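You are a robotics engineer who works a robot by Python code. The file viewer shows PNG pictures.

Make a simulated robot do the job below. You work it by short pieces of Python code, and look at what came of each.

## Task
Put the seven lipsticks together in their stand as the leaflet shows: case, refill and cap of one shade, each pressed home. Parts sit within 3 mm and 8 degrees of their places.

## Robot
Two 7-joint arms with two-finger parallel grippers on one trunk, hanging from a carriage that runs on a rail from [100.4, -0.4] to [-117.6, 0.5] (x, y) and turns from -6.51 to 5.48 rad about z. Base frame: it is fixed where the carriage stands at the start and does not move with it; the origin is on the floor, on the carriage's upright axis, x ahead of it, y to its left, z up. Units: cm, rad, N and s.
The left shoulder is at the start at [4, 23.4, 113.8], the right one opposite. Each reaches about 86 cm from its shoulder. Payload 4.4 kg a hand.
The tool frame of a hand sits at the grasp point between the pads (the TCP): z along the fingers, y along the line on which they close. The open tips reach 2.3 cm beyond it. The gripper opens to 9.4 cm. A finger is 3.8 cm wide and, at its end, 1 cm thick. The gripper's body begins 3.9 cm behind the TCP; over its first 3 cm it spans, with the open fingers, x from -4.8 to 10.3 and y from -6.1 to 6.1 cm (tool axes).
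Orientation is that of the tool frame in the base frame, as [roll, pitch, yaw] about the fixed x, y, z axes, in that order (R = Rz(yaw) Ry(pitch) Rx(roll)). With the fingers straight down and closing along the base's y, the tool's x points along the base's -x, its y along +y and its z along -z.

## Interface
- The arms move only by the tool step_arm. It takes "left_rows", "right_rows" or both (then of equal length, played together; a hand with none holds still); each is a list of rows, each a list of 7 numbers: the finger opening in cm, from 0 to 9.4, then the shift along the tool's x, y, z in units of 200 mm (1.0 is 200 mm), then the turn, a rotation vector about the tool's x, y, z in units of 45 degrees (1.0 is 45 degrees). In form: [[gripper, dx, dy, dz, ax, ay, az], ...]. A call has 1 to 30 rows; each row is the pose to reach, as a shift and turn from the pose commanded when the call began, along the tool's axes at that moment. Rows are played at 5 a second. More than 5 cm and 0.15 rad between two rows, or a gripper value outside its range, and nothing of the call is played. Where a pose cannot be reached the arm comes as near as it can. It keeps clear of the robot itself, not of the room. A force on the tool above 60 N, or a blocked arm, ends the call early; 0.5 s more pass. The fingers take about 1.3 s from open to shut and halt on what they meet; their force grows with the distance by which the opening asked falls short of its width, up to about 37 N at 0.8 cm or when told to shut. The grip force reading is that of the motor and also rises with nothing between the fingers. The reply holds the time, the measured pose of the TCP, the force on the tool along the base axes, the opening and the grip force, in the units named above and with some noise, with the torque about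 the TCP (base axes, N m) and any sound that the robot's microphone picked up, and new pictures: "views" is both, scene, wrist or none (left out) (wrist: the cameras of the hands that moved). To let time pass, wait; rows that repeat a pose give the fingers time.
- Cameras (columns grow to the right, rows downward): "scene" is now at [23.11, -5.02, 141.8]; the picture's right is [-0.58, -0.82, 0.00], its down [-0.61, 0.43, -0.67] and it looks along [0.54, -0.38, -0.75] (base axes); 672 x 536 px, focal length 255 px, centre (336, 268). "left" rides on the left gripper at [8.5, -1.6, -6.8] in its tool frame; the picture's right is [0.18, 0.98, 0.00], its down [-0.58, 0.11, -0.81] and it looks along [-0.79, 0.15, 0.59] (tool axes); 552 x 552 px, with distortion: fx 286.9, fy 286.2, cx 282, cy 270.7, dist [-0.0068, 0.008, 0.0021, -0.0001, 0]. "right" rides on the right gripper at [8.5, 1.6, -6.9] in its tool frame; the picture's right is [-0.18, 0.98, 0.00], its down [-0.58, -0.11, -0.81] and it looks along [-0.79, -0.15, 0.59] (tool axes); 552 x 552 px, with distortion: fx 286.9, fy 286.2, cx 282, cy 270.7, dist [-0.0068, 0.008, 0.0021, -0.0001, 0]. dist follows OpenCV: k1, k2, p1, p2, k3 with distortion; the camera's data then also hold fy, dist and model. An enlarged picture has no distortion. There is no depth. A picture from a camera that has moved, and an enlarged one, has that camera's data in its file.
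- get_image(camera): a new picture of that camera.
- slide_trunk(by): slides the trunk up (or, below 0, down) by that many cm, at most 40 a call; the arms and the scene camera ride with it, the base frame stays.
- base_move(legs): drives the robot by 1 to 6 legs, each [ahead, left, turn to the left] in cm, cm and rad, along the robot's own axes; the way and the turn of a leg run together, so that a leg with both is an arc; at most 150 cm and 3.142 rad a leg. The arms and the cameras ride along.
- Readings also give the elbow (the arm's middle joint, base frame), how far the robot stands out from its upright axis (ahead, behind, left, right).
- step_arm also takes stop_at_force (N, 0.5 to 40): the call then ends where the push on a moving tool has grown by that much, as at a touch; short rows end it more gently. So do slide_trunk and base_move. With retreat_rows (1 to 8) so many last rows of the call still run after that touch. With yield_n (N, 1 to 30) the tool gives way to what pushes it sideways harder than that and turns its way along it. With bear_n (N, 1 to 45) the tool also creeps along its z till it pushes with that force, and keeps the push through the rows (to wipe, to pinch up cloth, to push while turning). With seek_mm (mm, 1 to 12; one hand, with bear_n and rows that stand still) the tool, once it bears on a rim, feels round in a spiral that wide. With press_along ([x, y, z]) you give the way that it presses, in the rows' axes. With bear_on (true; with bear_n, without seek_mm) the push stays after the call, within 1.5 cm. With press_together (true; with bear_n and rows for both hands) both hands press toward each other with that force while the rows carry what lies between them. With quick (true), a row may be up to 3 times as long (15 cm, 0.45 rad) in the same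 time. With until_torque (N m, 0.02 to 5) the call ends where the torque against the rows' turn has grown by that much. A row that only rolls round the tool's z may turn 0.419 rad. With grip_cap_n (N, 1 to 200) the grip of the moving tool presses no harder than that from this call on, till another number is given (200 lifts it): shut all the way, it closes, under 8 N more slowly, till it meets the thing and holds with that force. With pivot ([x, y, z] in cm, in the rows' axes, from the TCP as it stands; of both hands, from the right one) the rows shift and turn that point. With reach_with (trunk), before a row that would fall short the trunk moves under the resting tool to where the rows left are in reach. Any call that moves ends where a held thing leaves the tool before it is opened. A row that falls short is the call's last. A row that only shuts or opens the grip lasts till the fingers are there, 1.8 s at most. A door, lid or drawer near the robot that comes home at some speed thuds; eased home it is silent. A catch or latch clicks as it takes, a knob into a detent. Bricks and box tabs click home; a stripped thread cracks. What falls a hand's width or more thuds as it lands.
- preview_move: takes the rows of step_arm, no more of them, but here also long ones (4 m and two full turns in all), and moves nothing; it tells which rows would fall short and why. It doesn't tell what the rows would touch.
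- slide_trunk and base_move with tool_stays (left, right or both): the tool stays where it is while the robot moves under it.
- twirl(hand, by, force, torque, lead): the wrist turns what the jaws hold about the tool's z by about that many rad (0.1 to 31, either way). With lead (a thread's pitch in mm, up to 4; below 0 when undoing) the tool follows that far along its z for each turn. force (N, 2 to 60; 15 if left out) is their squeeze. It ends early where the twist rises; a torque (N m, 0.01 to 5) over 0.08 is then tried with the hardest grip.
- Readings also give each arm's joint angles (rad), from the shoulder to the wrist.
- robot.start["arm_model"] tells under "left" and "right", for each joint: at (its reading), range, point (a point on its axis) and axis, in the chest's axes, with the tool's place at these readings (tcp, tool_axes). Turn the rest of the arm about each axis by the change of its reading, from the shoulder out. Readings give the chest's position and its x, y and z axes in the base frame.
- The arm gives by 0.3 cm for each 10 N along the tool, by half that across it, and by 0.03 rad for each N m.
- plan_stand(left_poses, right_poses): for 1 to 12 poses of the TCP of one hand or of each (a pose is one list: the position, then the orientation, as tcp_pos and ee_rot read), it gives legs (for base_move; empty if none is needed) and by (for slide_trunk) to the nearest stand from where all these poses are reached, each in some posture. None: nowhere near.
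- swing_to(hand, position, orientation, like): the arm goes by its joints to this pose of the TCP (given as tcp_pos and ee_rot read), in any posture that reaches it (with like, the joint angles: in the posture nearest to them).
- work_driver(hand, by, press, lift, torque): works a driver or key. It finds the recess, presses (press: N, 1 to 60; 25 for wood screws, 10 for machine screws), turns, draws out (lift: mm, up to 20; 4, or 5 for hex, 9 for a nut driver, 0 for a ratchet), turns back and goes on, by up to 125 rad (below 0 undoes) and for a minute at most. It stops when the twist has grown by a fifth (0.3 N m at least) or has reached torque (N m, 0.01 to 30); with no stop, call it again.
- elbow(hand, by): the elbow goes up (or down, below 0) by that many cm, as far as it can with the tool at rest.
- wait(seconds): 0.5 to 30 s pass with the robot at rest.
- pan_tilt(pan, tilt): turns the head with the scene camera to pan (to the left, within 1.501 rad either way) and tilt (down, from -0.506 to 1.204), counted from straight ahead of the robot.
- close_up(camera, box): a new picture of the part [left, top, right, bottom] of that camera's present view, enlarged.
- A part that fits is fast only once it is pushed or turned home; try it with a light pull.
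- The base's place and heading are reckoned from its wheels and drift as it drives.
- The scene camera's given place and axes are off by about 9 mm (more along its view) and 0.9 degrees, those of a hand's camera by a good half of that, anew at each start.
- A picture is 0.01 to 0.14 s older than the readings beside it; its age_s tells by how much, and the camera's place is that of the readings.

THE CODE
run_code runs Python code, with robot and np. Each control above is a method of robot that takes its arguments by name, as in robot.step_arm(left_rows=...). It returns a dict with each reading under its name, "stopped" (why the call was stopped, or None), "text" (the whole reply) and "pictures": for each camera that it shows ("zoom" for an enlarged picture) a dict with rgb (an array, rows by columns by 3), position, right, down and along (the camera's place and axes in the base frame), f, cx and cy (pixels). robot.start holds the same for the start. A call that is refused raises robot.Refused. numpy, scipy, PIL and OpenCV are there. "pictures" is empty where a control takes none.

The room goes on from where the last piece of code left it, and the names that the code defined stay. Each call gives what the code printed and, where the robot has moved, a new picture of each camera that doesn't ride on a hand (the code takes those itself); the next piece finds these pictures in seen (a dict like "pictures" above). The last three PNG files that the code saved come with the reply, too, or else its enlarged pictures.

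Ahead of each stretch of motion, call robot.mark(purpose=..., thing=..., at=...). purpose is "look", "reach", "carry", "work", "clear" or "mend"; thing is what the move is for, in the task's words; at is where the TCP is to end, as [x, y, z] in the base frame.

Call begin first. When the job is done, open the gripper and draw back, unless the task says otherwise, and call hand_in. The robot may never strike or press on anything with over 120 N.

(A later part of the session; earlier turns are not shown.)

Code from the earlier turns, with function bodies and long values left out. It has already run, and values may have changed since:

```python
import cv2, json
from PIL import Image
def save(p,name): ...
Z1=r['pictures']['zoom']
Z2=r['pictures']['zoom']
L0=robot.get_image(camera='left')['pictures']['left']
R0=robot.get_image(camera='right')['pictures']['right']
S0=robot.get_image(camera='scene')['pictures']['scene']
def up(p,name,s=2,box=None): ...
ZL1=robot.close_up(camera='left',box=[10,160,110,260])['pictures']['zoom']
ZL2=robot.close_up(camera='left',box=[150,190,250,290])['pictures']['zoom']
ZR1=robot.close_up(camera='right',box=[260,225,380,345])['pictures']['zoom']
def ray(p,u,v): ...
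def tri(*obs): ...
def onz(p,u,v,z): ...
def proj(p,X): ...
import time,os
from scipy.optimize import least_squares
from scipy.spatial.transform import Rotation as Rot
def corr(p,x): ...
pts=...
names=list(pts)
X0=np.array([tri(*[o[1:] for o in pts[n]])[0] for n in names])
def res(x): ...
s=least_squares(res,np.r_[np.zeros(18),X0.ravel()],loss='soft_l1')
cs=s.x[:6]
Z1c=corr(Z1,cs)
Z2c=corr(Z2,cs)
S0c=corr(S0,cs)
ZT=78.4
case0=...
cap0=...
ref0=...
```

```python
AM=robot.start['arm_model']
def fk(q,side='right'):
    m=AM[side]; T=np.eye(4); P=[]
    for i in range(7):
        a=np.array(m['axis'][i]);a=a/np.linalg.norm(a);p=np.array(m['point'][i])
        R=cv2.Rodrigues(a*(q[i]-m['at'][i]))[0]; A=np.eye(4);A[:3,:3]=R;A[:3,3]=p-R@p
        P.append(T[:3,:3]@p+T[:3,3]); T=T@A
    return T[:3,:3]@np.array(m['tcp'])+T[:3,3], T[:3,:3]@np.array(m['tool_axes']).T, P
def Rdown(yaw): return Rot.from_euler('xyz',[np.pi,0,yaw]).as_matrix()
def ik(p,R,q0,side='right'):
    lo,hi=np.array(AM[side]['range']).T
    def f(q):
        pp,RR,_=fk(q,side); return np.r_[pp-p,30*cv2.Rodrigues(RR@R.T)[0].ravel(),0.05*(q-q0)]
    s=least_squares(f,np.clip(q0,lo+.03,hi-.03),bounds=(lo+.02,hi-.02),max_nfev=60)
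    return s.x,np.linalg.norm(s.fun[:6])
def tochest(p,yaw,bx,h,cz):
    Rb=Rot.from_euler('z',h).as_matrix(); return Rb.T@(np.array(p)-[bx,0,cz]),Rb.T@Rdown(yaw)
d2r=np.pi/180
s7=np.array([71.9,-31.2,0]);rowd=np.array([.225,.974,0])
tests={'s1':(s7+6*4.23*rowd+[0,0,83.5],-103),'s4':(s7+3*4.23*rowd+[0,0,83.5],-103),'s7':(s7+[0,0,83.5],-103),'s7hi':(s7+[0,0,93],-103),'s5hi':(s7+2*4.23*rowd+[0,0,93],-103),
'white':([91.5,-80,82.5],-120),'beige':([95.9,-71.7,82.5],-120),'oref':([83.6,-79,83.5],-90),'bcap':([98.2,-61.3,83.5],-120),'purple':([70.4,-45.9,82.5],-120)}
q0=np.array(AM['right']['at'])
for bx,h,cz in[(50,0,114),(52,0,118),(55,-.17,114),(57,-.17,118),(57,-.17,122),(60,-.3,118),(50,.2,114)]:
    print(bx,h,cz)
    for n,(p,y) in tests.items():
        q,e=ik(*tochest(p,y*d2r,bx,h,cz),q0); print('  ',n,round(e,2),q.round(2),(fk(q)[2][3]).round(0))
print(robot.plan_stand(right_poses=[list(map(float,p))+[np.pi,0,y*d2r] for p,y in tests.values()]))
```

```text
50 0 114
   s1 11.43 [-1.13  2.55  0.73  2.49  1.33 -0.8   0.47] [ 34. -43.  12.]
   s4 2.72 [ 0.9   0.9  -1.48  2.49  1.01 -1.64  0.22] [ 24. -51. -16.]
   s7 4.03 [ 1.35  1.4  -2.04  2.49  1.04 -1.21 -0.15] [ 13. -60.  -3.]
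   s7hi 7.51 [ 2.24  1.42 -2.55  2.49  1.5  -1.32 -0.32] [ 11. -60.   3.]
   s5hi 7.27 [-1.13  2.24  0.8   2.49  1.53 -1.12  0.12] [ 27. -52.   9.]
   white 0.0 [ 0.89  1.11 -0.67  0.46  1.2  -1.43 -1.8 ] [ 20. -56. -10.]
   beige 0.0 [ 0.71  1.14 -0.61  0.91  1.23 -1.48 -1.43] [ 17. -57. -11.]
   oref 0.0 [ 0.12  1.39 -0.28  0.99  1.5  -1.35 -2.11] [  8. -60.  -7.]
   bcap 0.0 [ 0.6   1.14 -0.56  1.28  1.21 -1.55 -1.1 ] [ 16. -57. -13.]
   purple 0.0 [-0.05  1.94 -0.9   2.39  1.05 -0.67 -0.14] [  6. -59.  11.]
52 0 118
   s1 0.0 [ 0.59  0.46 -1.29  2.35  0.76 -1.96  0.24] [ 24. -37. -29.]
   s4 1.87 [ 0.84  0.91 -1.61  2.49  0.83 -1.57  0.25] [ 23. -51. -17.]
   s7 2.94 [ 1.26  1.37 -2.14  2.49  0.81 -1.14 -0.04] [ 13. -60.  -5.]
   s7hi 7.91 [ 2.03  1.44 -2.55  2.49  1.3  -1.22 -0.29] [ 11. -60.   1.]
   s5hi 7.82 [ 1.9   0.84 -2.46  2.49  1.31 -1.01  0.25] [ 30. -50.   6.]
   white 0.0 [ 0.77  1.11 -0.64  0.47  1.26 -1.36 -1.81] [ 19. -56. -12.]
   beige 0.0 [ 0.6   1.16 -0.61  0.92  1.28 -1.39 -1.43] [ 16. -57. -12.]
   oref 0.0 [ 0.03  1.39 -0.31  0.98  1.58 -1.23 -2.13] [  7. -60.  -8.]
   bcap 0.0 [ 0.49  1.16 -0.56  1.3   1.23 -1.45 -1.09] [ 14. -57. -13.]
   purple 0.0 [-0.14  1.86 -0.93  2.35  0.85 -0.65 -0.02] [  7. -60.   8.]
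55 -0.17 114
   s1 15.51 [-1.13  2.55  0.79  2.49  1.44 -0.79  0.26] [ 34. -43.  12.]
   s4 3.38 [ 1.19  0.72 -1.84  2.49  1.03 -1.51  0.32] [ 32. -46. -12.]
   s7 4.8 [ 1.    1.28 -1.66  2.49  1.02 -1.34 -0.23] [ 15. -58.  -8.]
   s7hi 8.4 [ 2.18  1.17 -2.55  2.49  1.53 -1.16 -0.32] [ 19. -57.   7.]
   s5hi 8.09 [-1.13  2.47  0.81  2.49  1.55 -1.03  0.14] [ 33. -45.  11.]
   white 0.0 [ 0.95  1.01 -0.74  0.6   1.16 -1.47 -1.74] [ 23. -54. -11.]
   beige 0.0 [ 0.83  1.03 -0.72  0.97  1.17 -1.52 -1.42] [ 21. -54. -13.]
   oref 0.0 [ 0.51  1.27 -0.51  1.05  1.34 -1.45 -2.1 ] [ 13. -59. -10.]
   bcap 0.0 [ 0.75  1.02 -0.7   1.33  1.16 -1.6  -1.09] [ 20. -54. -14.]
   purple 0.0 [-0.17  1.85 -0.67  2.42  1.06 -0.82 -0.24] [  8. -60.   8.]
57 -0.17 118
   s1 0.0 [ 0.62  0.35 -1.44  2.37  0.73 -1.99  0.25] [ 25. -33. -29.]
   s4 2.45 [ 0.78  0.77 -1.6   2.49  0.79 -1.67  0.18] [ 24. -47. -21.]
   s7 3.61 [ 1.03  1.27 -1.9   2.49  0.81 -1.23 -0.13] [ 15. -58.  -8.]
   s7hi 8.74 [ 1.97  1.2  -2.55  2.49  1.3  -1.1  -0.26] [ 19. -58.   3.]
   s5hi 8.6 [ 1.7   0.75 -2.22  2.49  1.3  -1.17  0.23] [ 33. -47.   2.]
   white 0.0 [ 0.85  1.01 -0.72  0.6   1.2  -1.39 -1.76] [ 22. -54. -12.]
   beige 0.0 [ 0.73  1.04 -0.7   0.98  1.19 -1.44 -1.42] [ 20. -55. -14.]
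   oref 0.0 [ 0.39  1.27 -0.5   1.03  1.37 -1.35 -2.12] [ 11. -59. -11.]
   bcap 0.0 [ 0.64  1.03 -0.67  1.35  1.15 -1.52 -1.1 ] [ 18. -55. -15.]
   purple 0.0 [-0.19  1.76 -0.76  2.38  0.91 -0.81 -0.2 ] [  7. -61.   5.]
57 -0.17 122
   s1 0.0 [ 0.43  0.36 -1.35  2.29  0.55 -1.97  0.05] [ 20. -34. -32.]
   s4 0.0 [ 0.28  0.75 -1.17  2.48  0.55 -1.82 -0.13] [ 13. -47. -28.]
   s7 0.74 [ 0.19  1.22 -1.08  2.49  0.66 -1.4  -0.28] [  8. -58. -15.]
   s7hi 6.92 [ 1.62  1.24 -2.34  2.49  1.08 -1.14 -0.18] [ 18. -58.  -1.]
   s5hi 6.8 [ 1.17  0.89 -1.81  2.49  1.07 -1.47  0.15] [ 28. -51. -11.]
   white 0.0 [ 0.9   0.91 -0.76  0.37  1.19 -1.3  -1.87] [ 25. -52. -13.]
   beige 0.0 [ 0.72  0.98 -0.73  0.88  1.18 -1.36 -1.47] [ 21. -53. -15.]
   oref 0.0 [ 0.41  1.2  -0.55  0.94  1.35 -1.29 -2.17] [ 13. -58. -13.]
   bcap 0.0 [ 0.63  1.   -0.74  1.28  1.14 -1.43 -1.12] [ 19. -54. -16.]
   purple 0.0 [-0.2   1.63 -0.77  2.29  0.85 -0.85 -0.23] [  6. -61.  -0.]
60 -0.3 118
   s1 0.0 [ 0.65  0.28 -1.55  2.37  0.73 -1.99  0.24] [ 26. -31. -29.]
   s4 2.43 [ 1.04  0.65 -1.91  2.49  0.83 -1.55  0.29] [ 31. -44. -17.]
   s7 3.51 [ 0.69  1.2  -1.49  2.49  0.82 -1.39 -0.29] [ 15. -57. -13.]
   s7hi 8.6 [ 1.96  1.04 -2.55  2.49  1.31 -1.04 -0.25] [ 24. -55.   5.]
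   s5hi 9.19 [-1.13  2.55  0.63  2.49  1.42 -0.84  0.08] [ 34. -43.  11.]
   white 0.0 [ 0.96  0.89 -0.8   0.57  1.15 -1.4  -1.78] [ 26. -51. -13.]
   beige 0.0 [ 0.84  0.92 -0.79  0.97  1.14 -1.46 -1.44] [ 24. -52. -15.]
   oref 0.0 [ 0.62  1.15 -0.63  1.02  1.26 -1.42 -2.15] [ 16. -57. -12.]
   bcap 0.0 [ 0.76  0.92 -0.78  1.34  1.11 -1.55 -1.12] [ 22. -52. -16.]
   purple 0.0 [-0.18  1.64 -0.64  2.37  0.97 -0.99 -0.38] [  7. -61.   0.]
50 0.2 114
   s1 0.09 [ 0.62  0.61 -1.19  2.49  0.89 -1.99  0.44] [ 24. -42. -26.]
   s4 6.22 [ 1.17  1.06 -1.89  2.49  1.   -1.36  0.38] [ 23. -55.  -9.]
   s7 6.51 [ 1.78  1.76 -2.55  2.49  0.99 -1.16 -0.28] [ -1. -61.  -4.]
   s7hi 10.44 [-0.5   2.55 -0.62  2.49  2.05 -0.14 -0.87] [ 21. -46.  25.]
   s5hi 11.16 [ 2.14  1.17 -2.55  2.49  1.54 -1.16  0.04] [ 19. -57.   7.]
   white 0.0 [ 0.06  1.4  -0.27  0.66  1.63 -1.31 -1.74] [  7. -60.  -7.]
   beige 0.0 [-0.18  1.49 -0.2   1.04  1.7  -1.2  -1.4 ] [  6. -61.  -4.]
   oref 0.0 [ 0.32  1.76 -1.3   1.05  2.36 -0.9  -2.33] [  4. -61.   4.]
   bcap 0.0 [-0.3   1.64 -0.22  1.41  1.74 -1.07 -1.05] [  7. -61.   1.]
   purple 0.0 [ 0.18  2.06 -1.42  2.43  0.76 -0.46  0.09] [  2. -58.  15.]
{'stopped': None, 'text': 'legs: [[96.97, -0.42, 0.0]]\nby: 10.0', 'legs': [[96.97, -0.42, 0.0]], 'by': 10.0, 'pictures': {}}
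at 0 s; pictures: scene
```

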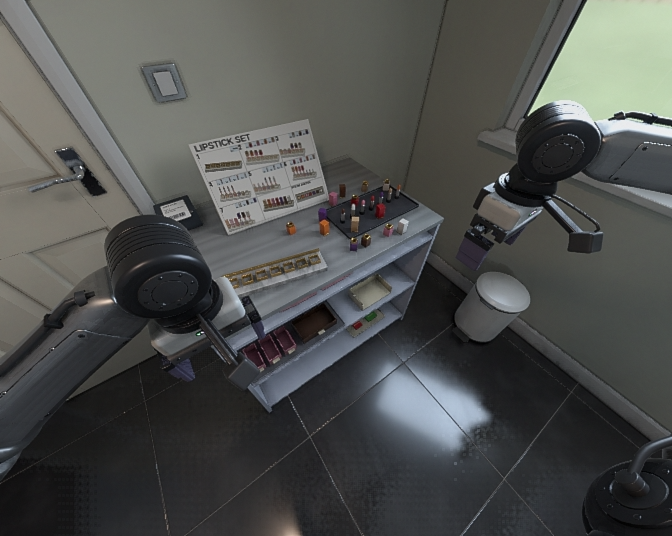

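```python
def Rax(a,t):
    return cv2.Rodrigues(np.array(a,float)/np.linalg.norm(a)*t)[0]
def ik_sw(p,R,q0,sw,side='right'):
    lo,hi=np.array(AM[side]['range']).T
    def f(q):
        pp,RR,P=fk(q,side); S,E,W=P[1],P[3],P[5]
        u=(W-S)/np.linalg.norm(W-S); e=(E-S)-u*((E-S)@u); e/=np.linalg.norm(e)
        h=np.cross(u,[0,0,1.]);h/=np.linalg.norm(h); v=np.cross(h,u)
        return np.r_[pp-p,30*cv2.Rodrigues(RR@R.T)[0].ravel(),10*(np.arctan2(e@v,e@h)-sw)]
    s=least_squares(f,np.clip(q0,lo+.03,hi-.03),bounds=(lo+.02,hi-.02),max_nfev=40)
    return s.x,np.linalg.norm(s.fun)
for bx,h,cz in[(40,0,118),(44,-.3,118),(48,-.5,118),(44,-.3,126)]:
    print(bx,h,cz)
    for n in('s1','s4','s7','s7hi','oref','bcap'):
        p,y=tests[n]; out=[]; q=np.array([.9,1,-1,2,1,-1.5,0.])
        for sw in(-40,-20,0,20,40):
            q,e=ik_sw(*tochest(p,y*d2r,bx,h,cz),q,sw*d2r)
            lo,hi=np.array(AM['right']['range']).T; mg=np.minimum(q-lo,hi-q)
            out.append(f"{sw}:{'ok' if e<.05 else 'NO'} ez{fk(q)[2][3][2]+cz:.0f} m{mg.min():.2f}j{mg.argmin()+1}")
        print('  ',n,' | '.join(out))
```

```text
40 0 118
   s1 -40:ok ez91 m0.10j6 | -20:ok ez98 m0.35j6 | 0:ok ez107 m0.46j4 | 20:ok ez116 m0.44j3 | 40:ok ez123 m0.16j3
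   s4 -40:ok ez90 m0.06j6 | -20:ok ez98 m0.26j4 | 0:ok ez106 m0.26j4 | 20:ok ez115 m0.26j4 | 40:ok ez123 m0.04j3
   s7 -40:ok ez90 m0.06j6 | -20:ok ez97 m0.20j4 | 0:ok ez106 m0.20j4 | 20:ok ez115 m0.20j4 | 40:NO ez120 m0.02j3
   s7hi -40:NO ez96 m0.02j6 | -20:ok ez102 m0.07j4 | 0:ok ez112 m0.07j4 | 20:ok ez122 m0.07j4 | 40:NO ez125 m0.02j3
   oref -40:NO ez108 m0.15j4 | -20:NO ez108 m0.14j4 | 0:NO ez108 m0.14j4 | 20:NO ez108 m0.14j4 | 40:NO ez108 m0.14j4
   bcap -40:ok ez103 m0.49j6 | -20:ok ez106 m0.58j6 | 0:ok ez108 m0.58j4 | 20:ok ez111 m0.58j4 | 40:ok ez113 m0.35j3
44 -0.3 118
   s1 -40:ok ez91 m0.11j6 | -20:ok ez99 m0.36j6 | 0:ok ez107 m0.56j4 | 20:ok ez116 m0.45j3 | 40:ok ez123 m0.23j3
   s4 -40:ok ez90 m0.08j6 | -20:ok ez98 m0.33j6 | 0:ok ez107 m0.35j4 | 20:ok ez116 m0.35j4 | 40:ok ez123 m0.13j3
   s7 -40:ok ez90 m0.07j6 | -20:ok ez98 m0.29j4 | 0:ok ez107 m0.29j4 | 20:ok ez115 m0.29j4 | 40:ok ez123 m0.02j3
   s7hi -40:NO ez97 m0.02j6 | -20:ok ez102 m0.16j4 | 0:ok ez112 m0.16j4 | 20:ok ez122 m0.16j4 | 40:NO ez131 m0.02j3
   oref -40:NO ez108 m0.15j4 | -20:NO ez108 m0.14j4 | 0:NO ez108 m0.14j4 | 20:NO ez108 m0.14j4 | 40:NO ez108 m0.14j4
   bcap -40:NO ez108 m0.15j4 | -20:NO ez108 m0.14j4 | 0:NO ez108 m0.14j4 | 20:NO ez108 m0.14j4 | 40:NO ez108 m0.14j4
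48 -0.5 118
   s1 -40:ok ez91 m0.12j6 | -20:ok ez99 m0.36j6 | 0:ok ez107 m0.43j2 | 20:ok ez116 m0.31j2 | 40:ok ez123 m0.15j2
   s4 -40:ok ez90 m0.08j6 | -20:ok ez98 m0.33j6 | 0:ok ez107 m0.37j4 | 20:ok ez116 m0.37j4 | 40:ok ez123 m0.17j3
   s7 -40:ok ez90 m0.07j6 | -20:ok ez98 m0.31j4 | 0:ok ez107 m0.31j4 | 20:ok ez115 m0.31j4 | 40:ok ez123 m0.07j3
   s7hi -40:NO ez97 m0.02j6 | -20:ok ez102 m0.19j6 | 0:ok ez112 m0.19j4 | 20:ok ez122 m0.19j4 | 40:ok ez131 m0.12j3
   oref -40:NO ez109 m0.15j4 | -20:NO ez109 m0.14j4 | 0:NO ez109 m0.14j4 | 20:NO ez109 m0.14j4 | 40:NO ez109 m0.14j4
   bcap -40:NO ez108 m0.15j4 | -20:NO ez108 m0.14j4 | 0:NO ez108 m0.14j4 | 20:NO ez108 m0.14j4 | 40:NO ez108 m0.14j4
44 -0.3 126
   s1 -40:ok ez97 m0.29j6 | -20:ok ez104 m0.50j6 | 0:ok ez111 m0.57j2 | 20:ok ez118 m0.35j3 | 40:ok ez125 m0.13j3
   s4 -40:ok ez96 m0.26j6 | -20:ok ez103 m0.47j6 | 0:ok ez110 m0.51j4 | 20:ok ez118 m0.35j3 | 40:ok ez124 m0.07j3
   s7 -40:ok ez96 m0.25j6 | -20:ok ez103 m0.44j4 | 0:ok ez110 m0.44j4 | 20:ok ez118 m0.43j3 | 40:ok ez124 m0.04j3
   s7hi -40:ok ez98 m0.03j6 | -20:ok ez106 m0.26j4 | 0:ok ez115 m0.26j4 | 20:ok ez124 m0.26j4 | 40:ok ez132 m0.02j3
   oref -40:NO ez113 m0.15j4 | -20:NO ez113 m0.14j4 | 0:NO ez113 m0.14j4 | 20:NO ez113 m0.14j4 | 40:NO ez113 m0.14j4
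   bcap -40:NO ez112 m0.15j4 | -20:NO ez112 m0.14j4 | 0:NO ez112 m0.14j4 | 20:NO ez112 m0.14j4 | 40:NO ez112 m0.14j4
at 0 s; pictures: none, as the robot has not moved
```

```python
robot.mark(purpose='reach',thing='beige case',at=[95.9,-71.7,82.5])
r=robot.base_move(legs=[[48,0,0]]); print(r['text'])
S1=r['pictures']['scene']
R1=robot.get_image(camera='right')['pictures']['right']; up(R1,'R1.png')
L1=robot.get_image(camera='left')['pictures']['left']
```

```text
time_s: 3.2
left_tcp_pos: [93.06, -0.62, 106.63]
left_ee_rot: [-3.14, 0.0, 3.139]
left_force: [0.4, -0.5, 0.5]
left_wrist_torque: [0.04, 0.02, -0.01]
left_width: 9.39
left_finger_force: 0.0
left_joint angles: [1.408, 0.227, -1.119, 1.817, 1.51, -2.011, 1.541]
left_elbow: [89.2, 28.65, 109.26]
right_tcp_pos: [81.5, -44.51, 111.2]
right_ee_rot: [-3.14, 0.0, -3.141]
right_force: [0.4, -0.7, -0.2]
right_wrist_torque: [-0.02, 0.02, 0.02]
right_width: 9.41
right_finger_force: 0.1
right_joint angles: [0.239, 1.878, -0.01, 2.169, 1.95, -1.592, 0.562]
right_elbow: [52.26, -59.1, 125.39]
trunk travel left (down, up): [-27.5, 49.5]
robot x, y, heading: [47.72, -0.46, -0.001]
stands out: [49.8, 9.4, 35.9, 67.2]
chest position: [48.19, -0.33, 113.77]
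chest axes: [[1.0, -0.0023, 0.0004], [0.0023, 1.0, 0.0], [-0.0004, 0.0, 1.0]]
head pan, tilt: [-0.614, 0.841]
at 3 s; pictures: scene, R1.png
```

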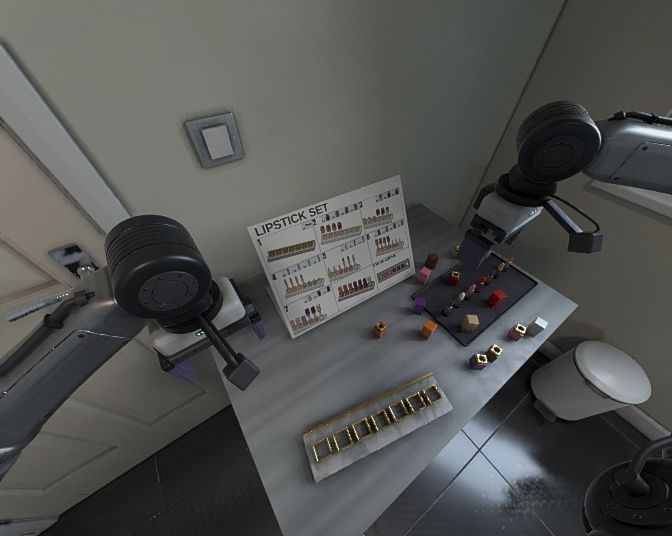

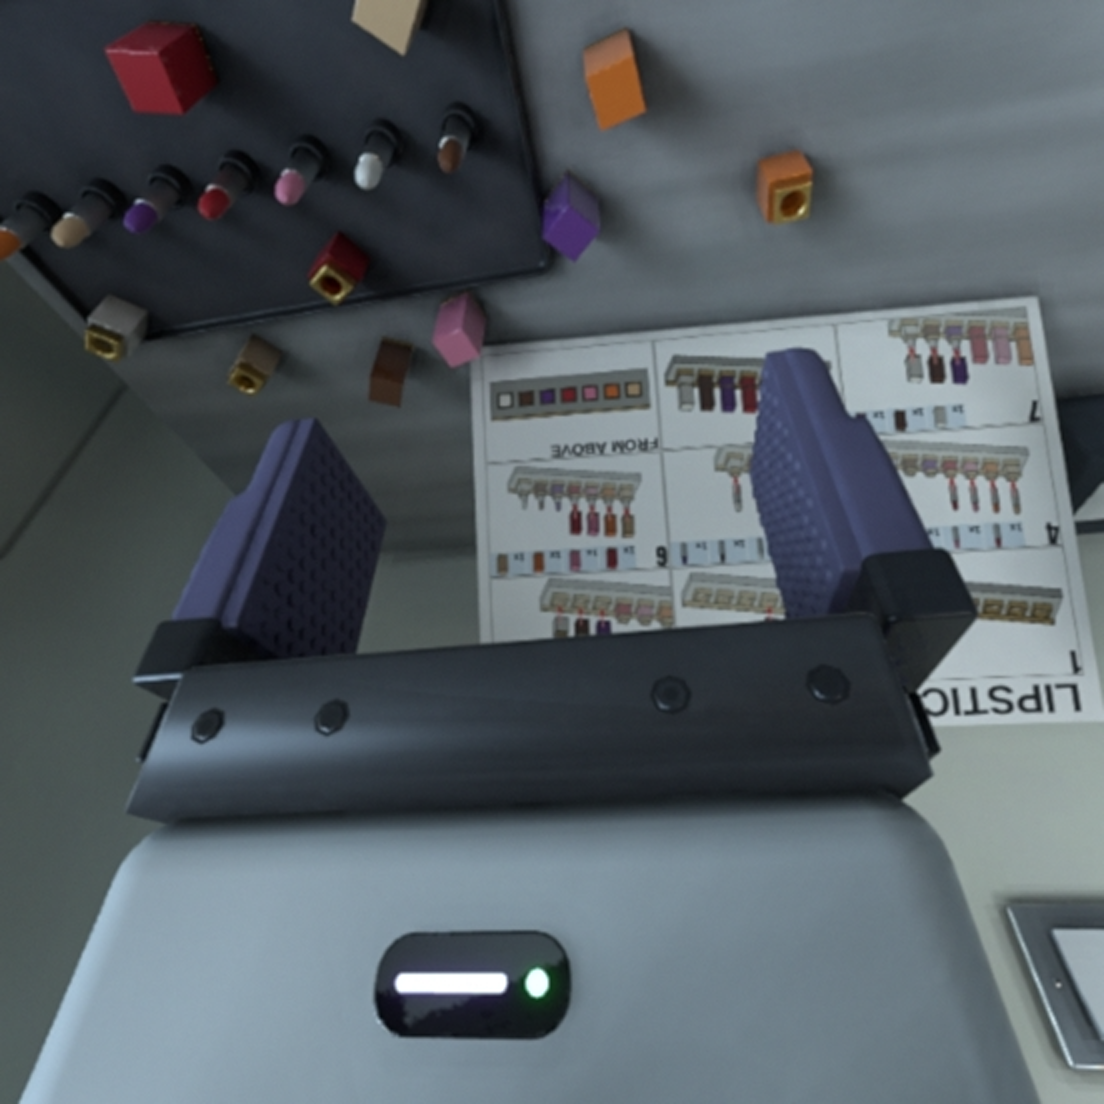

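```python
def zoom(cam,cx,cy,w):
    W,H=(672,536) if cam=='scene' else (552,552)
    h=w*H/W
    l=int(round(min(max(cx-w/2,0),W-w)));t=int(round(min(max(cy-h/2,0),H-h)))
    p=robot.close_up(camera=cam,box=[l,t,int(l+w),int(min(H,t+round(h)))])['pictures']['zoom']; p['cam']=cam
    return p
for i in range(3):
    rr=robot.get_image(camera='right'); print(rr['pictures']['right']['position'],rr['pictures']['right']['along'],rr['pictures']['right']['right'],list(rr.keys()))
SA=[zoom('scene',x,y,112) for x,y in[(345,440),(415,402),(410,315),(490,345),(470,280),(515,310)]]
RA=[zoom('right',x,y,92) for x,y in[(50,140),(130,165),(210,170),(392,92),(300,70),(200,70),(90,70)]]
save(SA[0],'a.png');save(SA[1],'b.png');save(SA[3],'c.png')
```

```text
[ 72.94 -42.94 118.01] [ 0.7929 -0.1492 -0.5908] [ 1.845e-01  9.828e-01 -5.000e-04] ['stopped', 'text', 'taken', 'pictures']
[ 72.94 -42.94 118.01] [ 0.7929 -0.1492 -0.5908] [ 1.845e-01  9.828e-01 -5.000e-04] ['stopped', 'text', 'taken', 'pictures']
[ 72.94 -42.94 118.01] [ 0.7929 -0.1492 -0.5908] [ 1.845e-01  9.828e-01 -5.000e-04] ['stopped', 'text', 'taken', 'pictures']
at 3 s; pictures: a.png, b.png, c.png
```

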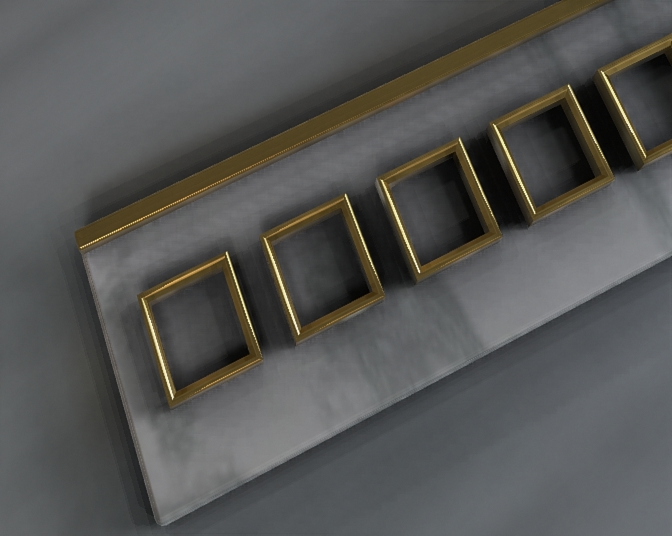

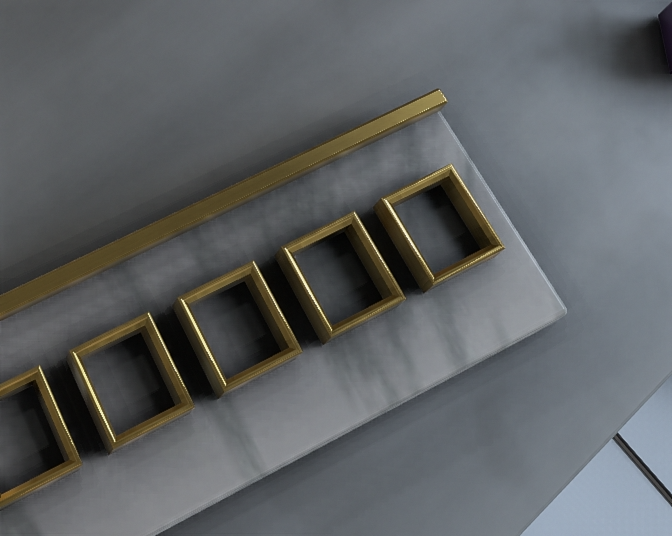

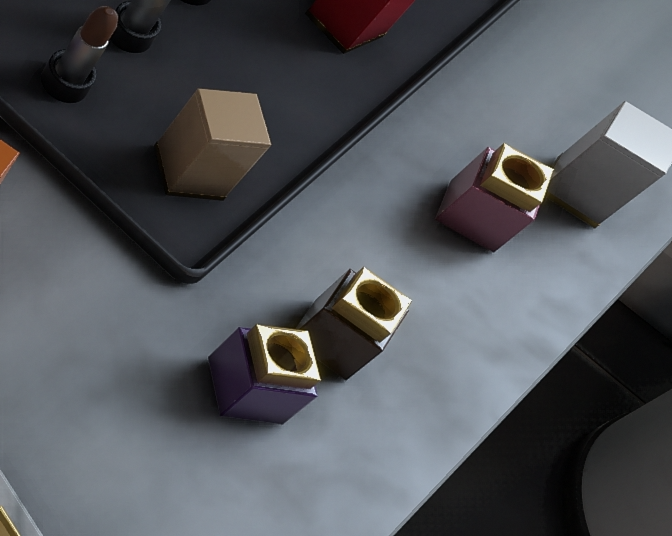

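```python
def mosaic(ps,name,cols=2):
    ims=[p['rgb'] if isinstance(p,dict) else p for p in ps]; h=max(i.shape[0] for i in ims);w=max(i.shape[1] for i in ims)
    rows=(len(ims)+cols-1)//cols; M=np.zeros((rows*h,cols*w,3),np.uint8)
    for k,i in enumerate(ims): M[k//cols*h:k//cols*h+i.shape[0],k%cols*w:k%cols*w+i.shape[1]]=i
    Image.fromarray(M).save(name)
mosaic([RA[0],RA[1],RA[3],RA[5]],'a.png'); mosaic([SA[2],SA[4]],'b.png')
```

```text
at 3 s; pictures: a.png, b.png
```

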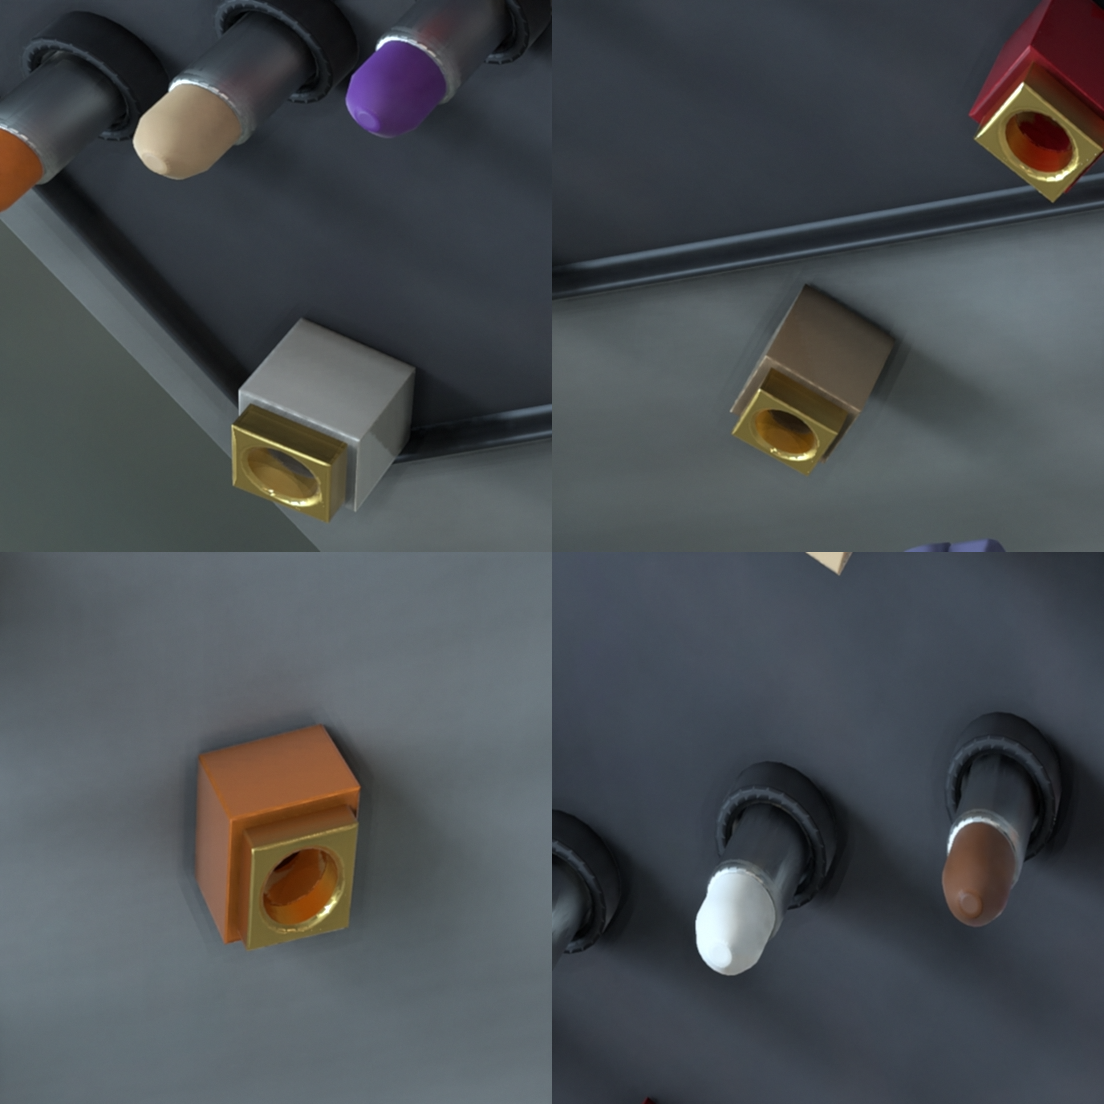

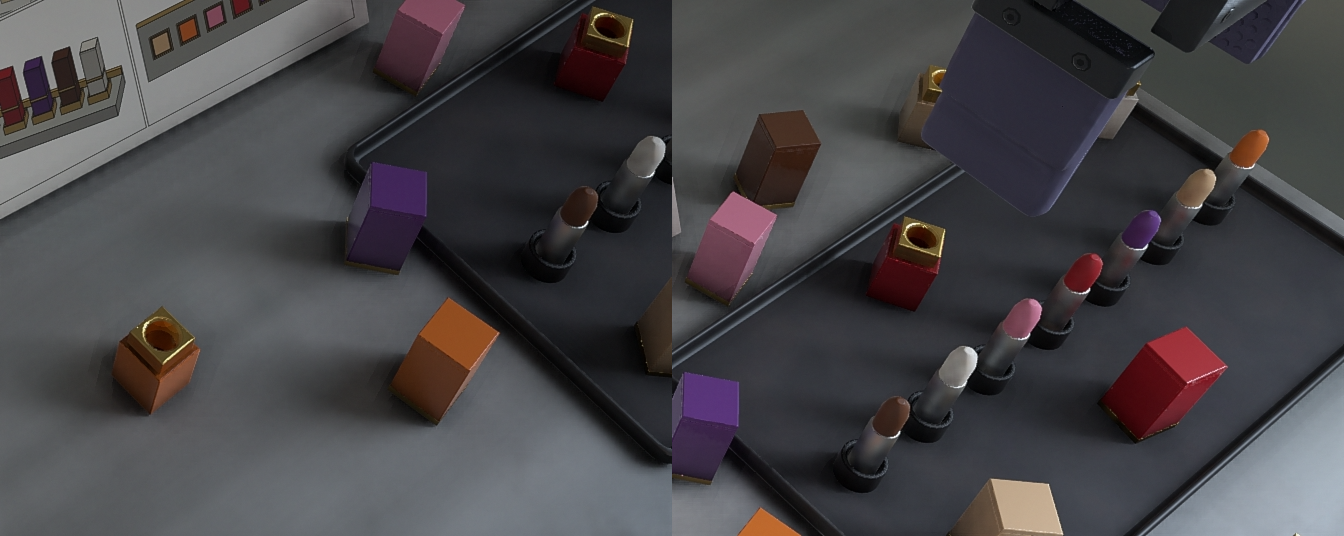

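```python
src=r'''
import numpy as np, cv2
from scipy.optimize import least_squares
from scipy.spatial.transform import Rotation as Rot
from scipy.ndimage import map_coordinates
DN=['w','h','n','H','rh','wc','hc','so','sh','pitch','rs','hs','ht','rb','hb','ro','ho','si']
D=dict(w=2.45,h=3.0,n=1.95,H=4.0,rh=0.78,wc=2.45,hc=5.0,so=3.05,sh=1.3,pitch=4.23,rs=0.65,hs=4.2,ht=6.1,rb=0.56,hb=5.0,ro=1.0,ho=1.0,si=2.55)
ND=len(DN); E={k:np.eye(ND)[i] for i,k in enumerate(DN)}; Z0=np.zeros(ND)
def dv(): return np.array([D[k] for k in DN])
def rv(x): return cv2.Rodrigues(np.array(x,float))[0]
def Rz(a): return rv([0,0,a])
def objR(o):
    x=o['x']; return rv([x[4],x[5],0])@Rz(x[3])
def boxes(t):
    if t=='case': return [(Z0,E['w']/2,Z0,E['h']),(Z0,E['n']/2,E['h'],E['H'])]
    if t=='cap': return [(Z0,E['wc']/2,Z0,E['hc'])]
    if t=='stand': return [(E['pitch']*(3-i),E['so']/2,Z0,E['sh']) for i in range(7)]
    if t=='sock': return [(Z0,E['so']/2,Z0,E['sh'])]
    return []
def segs(t,c):
    """visible model segments (K,2,3,ND); c = camera in the object's frame"""
    d=dv(); out=[]; tag=[]
    for bi,(yc,a,z0,z1) in enumerate(boxes(t)):
        C=[(1,1),(-1,1),(-1,-1),(1,-1)]; N=[(0,1),(-1,0),(0,-1),(1,0)]
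        P=lambda k,z:np.array([C[k%4][0]*a,yc+C[k%4][1]*a,z])
        fv=[N[k][0]*c[0]+N[k][1]*(c[1]-yc@d)>a@d for k in range(4)]; top=c[2]>z1@d
        for k in range(4):
            if top or fv[k]: out.append([P(k,z1),P(k+1,z1)]); tag.append(f'top{bi}')
            if fv[k] and not(t=='case' and bi==1): out.append([P(k,z0),P(k+1,z0)]); tag.append(f'bot{bi}')
            if fv[k] or fv[k-1]: out.append([P(k,z0),P(k,z1)]); tag.append(f'ver{bi}')
    def circ(r,z,a0,a1,n,tg):
        for a in np.linspace(a0,a1,n,endpoint=False)+(a1-a0)/n/2:
            e=(a1-a0)/n*0.3; ca,sa=np.cos(a),np.sin(a)
            out.append([np.array([r*(ca+e*sa),r*(sa-e*ca),z]),np.array([r*(ca-e*sa),r*(sa+e*ca),z])]); tag.append(tg)
    az=np.arctan2(c[1],c[0]); dist=np.hypot(c[0],c[1])
    def sil(r,z0,z1,tg):
        b=np.arccos(min(1,(r@d)/dist))
        for a in(az+b,az-b):
            out.append([np.array([r*np.cos(a),r*np.sin(a),z0]),np.array([r*np.cos(a),r*np.sin(a),z1])]); tag.append(tg)
    if t=='case': circ(E['rh'],E['H'],0,2*np.pi,24,'hole')
    if t=='ref':
        sil(E['rs'],Z0,E['hs'],'sleeve'); sil(E['rb'],E['hs'],E['hb'],'bullet')
        circ(E['rb'],E['hs'],az-1.3,az+1.3,10,'rim'); circ(E['rs'],Z0,az-1.3,az+1.3,10,'foot')
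    if t=='hold':
        circ(E['ro'],Z0,az-1.3,az+1.3,10,'foot'); sil(E['ro'],Z0,E['ho'],'side')
    return np.array(out),np.array(tag)
def occ_boxes(o):
    d=dv(); t=o['t']
    if t=='ref': return [(np.array([-.5,-.5,0]),np.array([.5,.5,D['ht']]))]
    if t=='hold': return [(np.array([-.85,-.85,0]),np.array([.85,.85,D['ho']]))]
    return [(np.array([-a@d,yc@d-a@d,z0@d]),np.array([a@d,yc@d+a@d,z1@d])) for yc,a,z0,z1 in boxes(t)]
def hit(c,P,lo,hi):
    dd=P-c; dd=np.where(abs(dd)<1e-9,1e-9,dd); t0=(lo-c)/dd; t1=(hi-c)/dd
    tn=np.minimum(t0,t1).max(1); tf=np.maximum(t0,t1).min(1)
    return (tn<tf)&(tn<1)&(tf>0)
# camera mount corrections (camera frame): shift, rotation vector
CC={'right':np.zeros(6),'scene':np.zeros(6),'left':np.zeros(6)}
PN={}   # per-pose corrections (base frame, about the camera)
MOUNT={}
def nomR(p):
    R=np.array([p['right'],p['down'],p['along']]).T; U,_,V=np.linalg.svd(R); return U@V
def campose(p,cc=None,pn=None):
    if '_R' not in p: p['_R']=nomR(p)
    cc=CC[p['cam']] if cc is None else cc; pn=PN.get(p.get('pid'),np.zeros(6)) if pn is None else pn
    return np.array(p['position'])+p['_R']@cc[:3]+pn[:3], rv(pn[3:])@p['_R']@rv(cc[3:])
def toolpose(p,pn=None):
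    if '_R' not in p: p['_R']=nomR(p)
    t,Rm=MOUNT[p['cam']]; pn=PN.get(p.get('pid'),np.zeros(6)) if pn is None else pn
    R=rv(pn[3:])@p['_R']@Rm.T; return np.array(p['position'])+pn[:3]-R@t,R
def wpose(o,p):
    R=objR(o); t=o['x'][:3]
    if o.get('hand'):
        tp,tR=toolpose(p); F=tR@np.diag([1,-1,-1.]); return tp+F@t,F@R
    return t,R
def pj(p,X):
    c,R=campose(p); q=(np.asarray(X)-c)@R
    return np.stack([p['cx']+p['f']*q[...,0]/q[...,2],p['cy']+p['f']*q[...,1]/q[...,2]],-1)
def back(p,u,v,z):
    c,R=campose(p); d=R@np.array([(u-p['cx'])/p['f'],(v-p['cy'])/p['f'],1]); return c+d*(z-c[2])/d[2]
def samples(p,o,others=(),step=7,skip=()):
    c,_=campose(p); t,R=wpose(o,p); cl=R.T@(c-t); S,tag=segs(o['t'],cl); d=dv()
    keep=np.array([g not in skip for g in tag]); S=S[keep];tag=tag[keep]
    W=(S@d)@R.T+t; U=pj(p,W); idx=[];fr=[]
    for k in range(len(S)):
        L=np.linalg.norm(U[k,1]-U[k,0]); 
        if L>5000: continue
        n=max(1,int(L/step)); f=np.linspace(0,1,n+2)[1:-1]; idx+=[k]*n; fr+=list(f)
    idx=np.array(idx,int);fr=np.array(fr)[:,None]
    P=W[idx,0]*(1-fr)+W[idx,1]*fr; ok=np.ones(len(P),bool)
    for q in [o]+[q for q in others if q is not o]:
        if q is o and o['t'] in('ref','hold'): continue
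        tq,Rq=wpose(q,p); m=0.02 if q is o else -0.03
        for lo,hi in occ_boxes(q): ok&=~hit(Rq.T@(c-tq),(P-tq)@Rq,lo+m,hi-m)
    if p['cam']=='right' and 'width' in p:
        tp,tR=toolpose(p); g=p['width']/2+0.03; cl2=tR.T@(c-tp); Pl=(P-tp)@tR
        for lo,hi in[([-2,g,-4],[2,g+1.5,2.4]),([-2,-g-1.5,-4],[2,-g,2.4]),([-3,-7,-12],[3,7,-3])]: ok&=~hit(cl2,Pl,np.array(lo),np.array(hi))
    uv=pj(p,P); H,Wd=p['rgb'].shape[:2]; ok&=(uv[:,0]>5)&(uv[:,0]<Wd-5)&(uv[:,1]>5)&(uv[:,1]<H-5)
    T=U[idx,1]-U[idx,0]; T/=np.linalg.norm(T,axis=1)[:,None]+1e-9
    return S[idx[ok]],uv[ok],T[ok],tag[idx[ok]],P[ok]
def grads(p,s):
    k='_g%s'%s
    if k not in p:
        im=cv2.GaussianBlur(np.sqrt(p['rgb'].astype(np.float32)+8)*16,(0,0),s)
        p[k]=(cv2.Sobel(im,-1,1,0,ksize=3)/8,cv2.Sobel(im,-1,0,1,ksize=3)/8)
    return p[k]
def resp(p,uv,N,s):
    gx,gy=grads(p,s); sh=uv.shape[:-1]; m=uv.reshape(-1,1,2).astype(np.float32); n=len(m)
    pad=(-n)%1000; m=np.concatenate([m,np.zeros((pad,1,2),np.float32)]).reshape(-1,1000,2)
    a=cv2.remap(gx,m,None,cv2.INTER_LINEAR).reshape(-1,3)[:n].reshape(*sh,3); b=cv2.remap(gy,m,None,cv2.INTER_LINEAR).reshape(-1,3)[:n].reshape(*sh,3)
    return a*N[...,0:1]+b*N[...,1:2]
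def clearcache(p):
    for k in [k for k in p if k.startswith('_g')]: del p[k]
def find(p,o,others=(),rng=6,skip=(),thr=1.5):
    S,uv,T,tag,P=samples(p,o,others,skip=skip)
    if len(uv)==0: return None
    N=np.stack([-T[:,1],T[:,0]],1); s=np.arange(-rng,rng+.01,.5); tt=np.array([-2,0,2.])
    G=uv[:,None,None]+s[None,:,None,None]*N[:,None,None]+tt[None,None,:,None]*T[:,None,None]
    g=np.linalg.norm(resp(p,G,N[:,None,None],1.0).mean(2),axis=-1)
    pk=np.zeros_like(g); pk[:,1:-1]=(g[:,1:-1]>=g[:,:-2])&(g[:,1:-1]>g[:,2:])
    sc=np.sqrt(g)*pk*np.exp(-.5*(s/(rng*.6))**2); j=np.clip(sc.argmax(1),1,len(s)-2); i=np.arange(len(j))
    a,b,c=g[i,j-1],g[i,j],g[i,j+1]; off=s[j]+.5*np.clip(.5*(a-c)/(a-2*b+c-1e-9),-1,1)
    ok=(sc[i,j]>0)&(b>thr)
    return dict(p=p,o=o,S=S[ok],m=(uv+off[:,None]*N)[ok],tag=tag[ok],off=off[ok],n=len(uv))
def score(p,o,others=(),s=2.0,skip=(),shift=0):
    S,uv,T,tag,P=samples(p,o,others,skip=skip); N=np.stack([-T[:,1],T[:,0]],1)
    if len(uv)<5: return 0,np.zeros(2)
    g=np.arange(-shift,shift+.1,2.); sh=np.stack(np.meshgrid(g,g),-1).reshape(-1,2)
    v=np.sqrt(np.linalg.norm(resp(p,uv[None]+sh[:,None],N[None],s),axis=-1)).mean(1)
    return v.max(),sh[v.argmax()]
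def coarse(p,o,others=(),yaws=(0,),shift=40,skip=()):
    """search yaw and image shift at fixed height; moves o (world objects)"""
    x0=o['x'].copy(); best=None
    for dy in yaws:
        o['x']=x0.copy(); o['x'][3]+=dy; v,sh=score(p,o,(),2.0,skip,shift)
        if best is None or v>best[0]: best=(v,sh,dy)
    o['x']=x0.copy(); o['x'][3]+=best[2]; zc=dict(case=3.3,cap=3.5,ref=3.5).get(o['t'],1.)
    t,R=wpose(o,p); X=t+R[:,2]*zc; u=pj(p,X)+best[1]; dX=back(p,u[0],u[1],X[2])-X
    if o.get('hand'): dX=(toolpose(p)[1]@np.diag([1,-1,-1.])).T@dX
    o['x'][:3]+=dX
    return best
def ores(ob):
    p,o=ob['p'],ob['o']; t,R=wpose(o,p); U=pj(p,(ob['S']@dv())@R.T+t); T=U[:,1]-U[:,0]; T/=np.linalg.norm(T,axis=1)[:,None]+1e-9
    e=ob['m']-U[:,0]; return e[:,1]*T[:,0]-e[:,0]*T[:,1]
def fit(ps,o,others=(),free=(0,1,3),sig=None,rngs=(12,8,5,3),skip=()):
    free=list(free); x00=o['x'][free].copy(); sig=np.array(sig if sig is not None else [10]*len(free),float)
    for rng in rngs:
        obs=[b for b in(find(p,o,others,rng,skip) for p in ps) if b is not None and len(b['m'])]
        def f(x):
            o['x'][free]=x; return np.concatenate([ores(b) for b in obs]+[(x-x00)/sig*3])
        s=least_squares(f,o['x'][free].copy(),loss='cauchy',f_scale=max(1,rng/4),x_scale='jac',max_nfev=15); f(s.x)
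    r=np.concatenate([ores(b) for b in obs])
    return dict(inl=int((abs(r)<1.5).sum()),n=sum(b['n'] for b in obs),mad=round(float(np.median(abs(r))),2))
def overlay(p,objs,others=None,skip=()):
    im=p['rgb'].copy()
    for o in objs:
        for u in samples(p,o,objs if others is None else others,step=5,skip=skip)[1]: cv2.circle(im,(int(round(u[0]*8)),int(round(u[1]*8))),6,(0,255,0),-1,cv2.LINE_AA,3)
    return im
'''
open('vis.py','w').write(src); exec(src)
def mount(cam,s):
    m={'right':([8.5,1.6,-6.9],[-.18,.98,0],[-.58,-.11,-.81],[-.79,-.15,.59])}[cam]; return np.array(m[0]),nomR(dict(right=m[1],down=m[2],along=m[3]))
# nominal mount from the readings (more digits than the text)
Rt=Rot.from_euler('xyz',r['right_ee_rot']).as_matrix() if False else None
rb=robot.start
print(np.array(AM['right']['tool_axes'])@nomR(R0), np.array(AM['right']['tool_axes'])@(np.array(R0['position'])-rb['right_tcp_pos']))
print(np.array(AM['left']['tool_axes'])@nomR(L0), np.array(AM['left']['tool_axes'])@(np.array(L0['position'])-rb['left_tcp_pos']))
print(r['right_tcp_pos'],r['right_ee_rot'],R1['position'],nomR(R1))
```

```text
[[-1.84156311e-01 -5.81581189e-01 -7.92371765e-01]
 [ 9.82898830e-01 -1.08469629e-01 -1.48822980e-01]
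 [ 6.04074097e-04 -8.06226302e-01  5.91607637e-01]] [ 8.527174  1.579189 -6.851413]
[[ 1.83861197e-01 -5.82139609e-01 -7.92028128e-01]
 [ 9.82951825e-01  1.08158442e-01  1.48685850e-01]
 [-8.91386819e-04 -8.05863037e-01  5.92101335e-01]] [ 8.390833 -1.61849  -6.709323]
[81.5, -44.51, 111.2] [-3.14, 0.0, -3.141] [ 72.94 -42.94 118.01] [[ 1.84490064e-01  5.80762352e-01  7.92892494e-01]
 [ 9.82834218e-01 -1.08554183e-01 -1.49174025e-01]
 [-5.62860056e-04  8.06803000e-01 -5.90820280e-01]]
at 3 s; pictures: none, as the robot has not moved
```

```python
MOUNT['right']=(np.array([8.52,1.59,-6.86]),nomR(dict(right=[-.1842,.9829,0],down=[-.5817,-.1090,-.8061],along=[-.7923,-.1485,.5918])))
for p in SA: p['pid']='S1'
for p in RA: p['pid']='R1'; p['width']=9.4
Rs=nomR(S0); CC['scene']=np.r_[Rs.T@cs[:3],Rs.T@cs[3:]]
Rr=nomR(R0); CC['right']=np.r_[Rr.T@s.x[12:15],Rr.T@s.x[15:18]]
ZT=78.4; ZY=78.6
O={}
ontray={'case_red','case_white','cap_beige','cap_red'}
for n,v in case0.items(): O['case_'+n]=dict(t='case',x=np.array([v[0],v[1],ZY if 'case_'+n in ontray else ZT,0,0,0.]))
for n,v in cap0.items(): O['cap_'+n]=dict(t='cap',x=np.array([v[0],v[1],ZY if 'cap_'+n in ontray else ZT,0,0,0.]))
for n,v in ref0.items(): O['ref_'+n]=dict(t='ref',x=np.array([v[0],v[1],ZY,0,0,0.]))
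O['stand']=dict(t='stand',x=np.r_[(s7+3*4.23*rowd)[:2],80.03,-13*d2r,0,0])
for k,o in O.items(): o['name']=k
# hand-picked corners of the orange case
for nm,p,c in[('neck',RA[3],[(252,298),(357,271),(349,374),(248,397)])]:
    P=np.array([back(p,u,v,82.44) for u,v in c]); print(P.round(2),np.linalg.norm(P-np.roll(P,1,0),axis=1))
for z in(81.3,81.5,81.7):
    P=np.array([back(RA[3],u,v,z) for u,v in[(360,235),(230,267),(224,391)]]); print(z,P.round(2).tolist(),np.linalg.norm(np.diff(P,axis=0),axis=1))
P=np.array([back(RA[3],u,v,78.4) for u,v in[(324,174),(201,204)]]); print(P.round(2),np.linalg.norm(np.diff(P,axis=0),axis=1))
al=list(O.values())
mosaic([overlay(p,al) for p in(RA[0],RA[1],RA[3],RA[5])],'a.png'); mosaic([overlay(p,al) for p in(SA[0],SA[2],SA[3],SA[4])],'b.png')
```

```text
[[ 88.95 -33.34  82.44]
 [ 88.82 -31.43  82.44]
 [ 90.74 -31.28  82.44]
 [ 90.84 -33.21  82.44]] [1.89320313 1.92122877 1.9308054  1.93645125]
81.3 [[88.69, -31.11, 81.3], [88.82, -33.53, 81.3], [91.21, -33.41, 81.3]] [2.42454054 2.39674975]
81.5 [[88.6, -31.17, 81.5], [88.73, -33.58, 81.5], [91.11, -33.46, 81.5]] [2.41137522 2.38373533]
81.7 [[88.51, -31.24, 81.7], [88.64, -33.63, 81.7], [91.01, -33.51, 81.7]] [2.3982099  2.37072092]
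[[ 88.66 -31.09  78.4 ]
 [ 88.77 -33.51  78.4 ]] [2.42033001]
at 3 s; pictures: a.png, b.png
```

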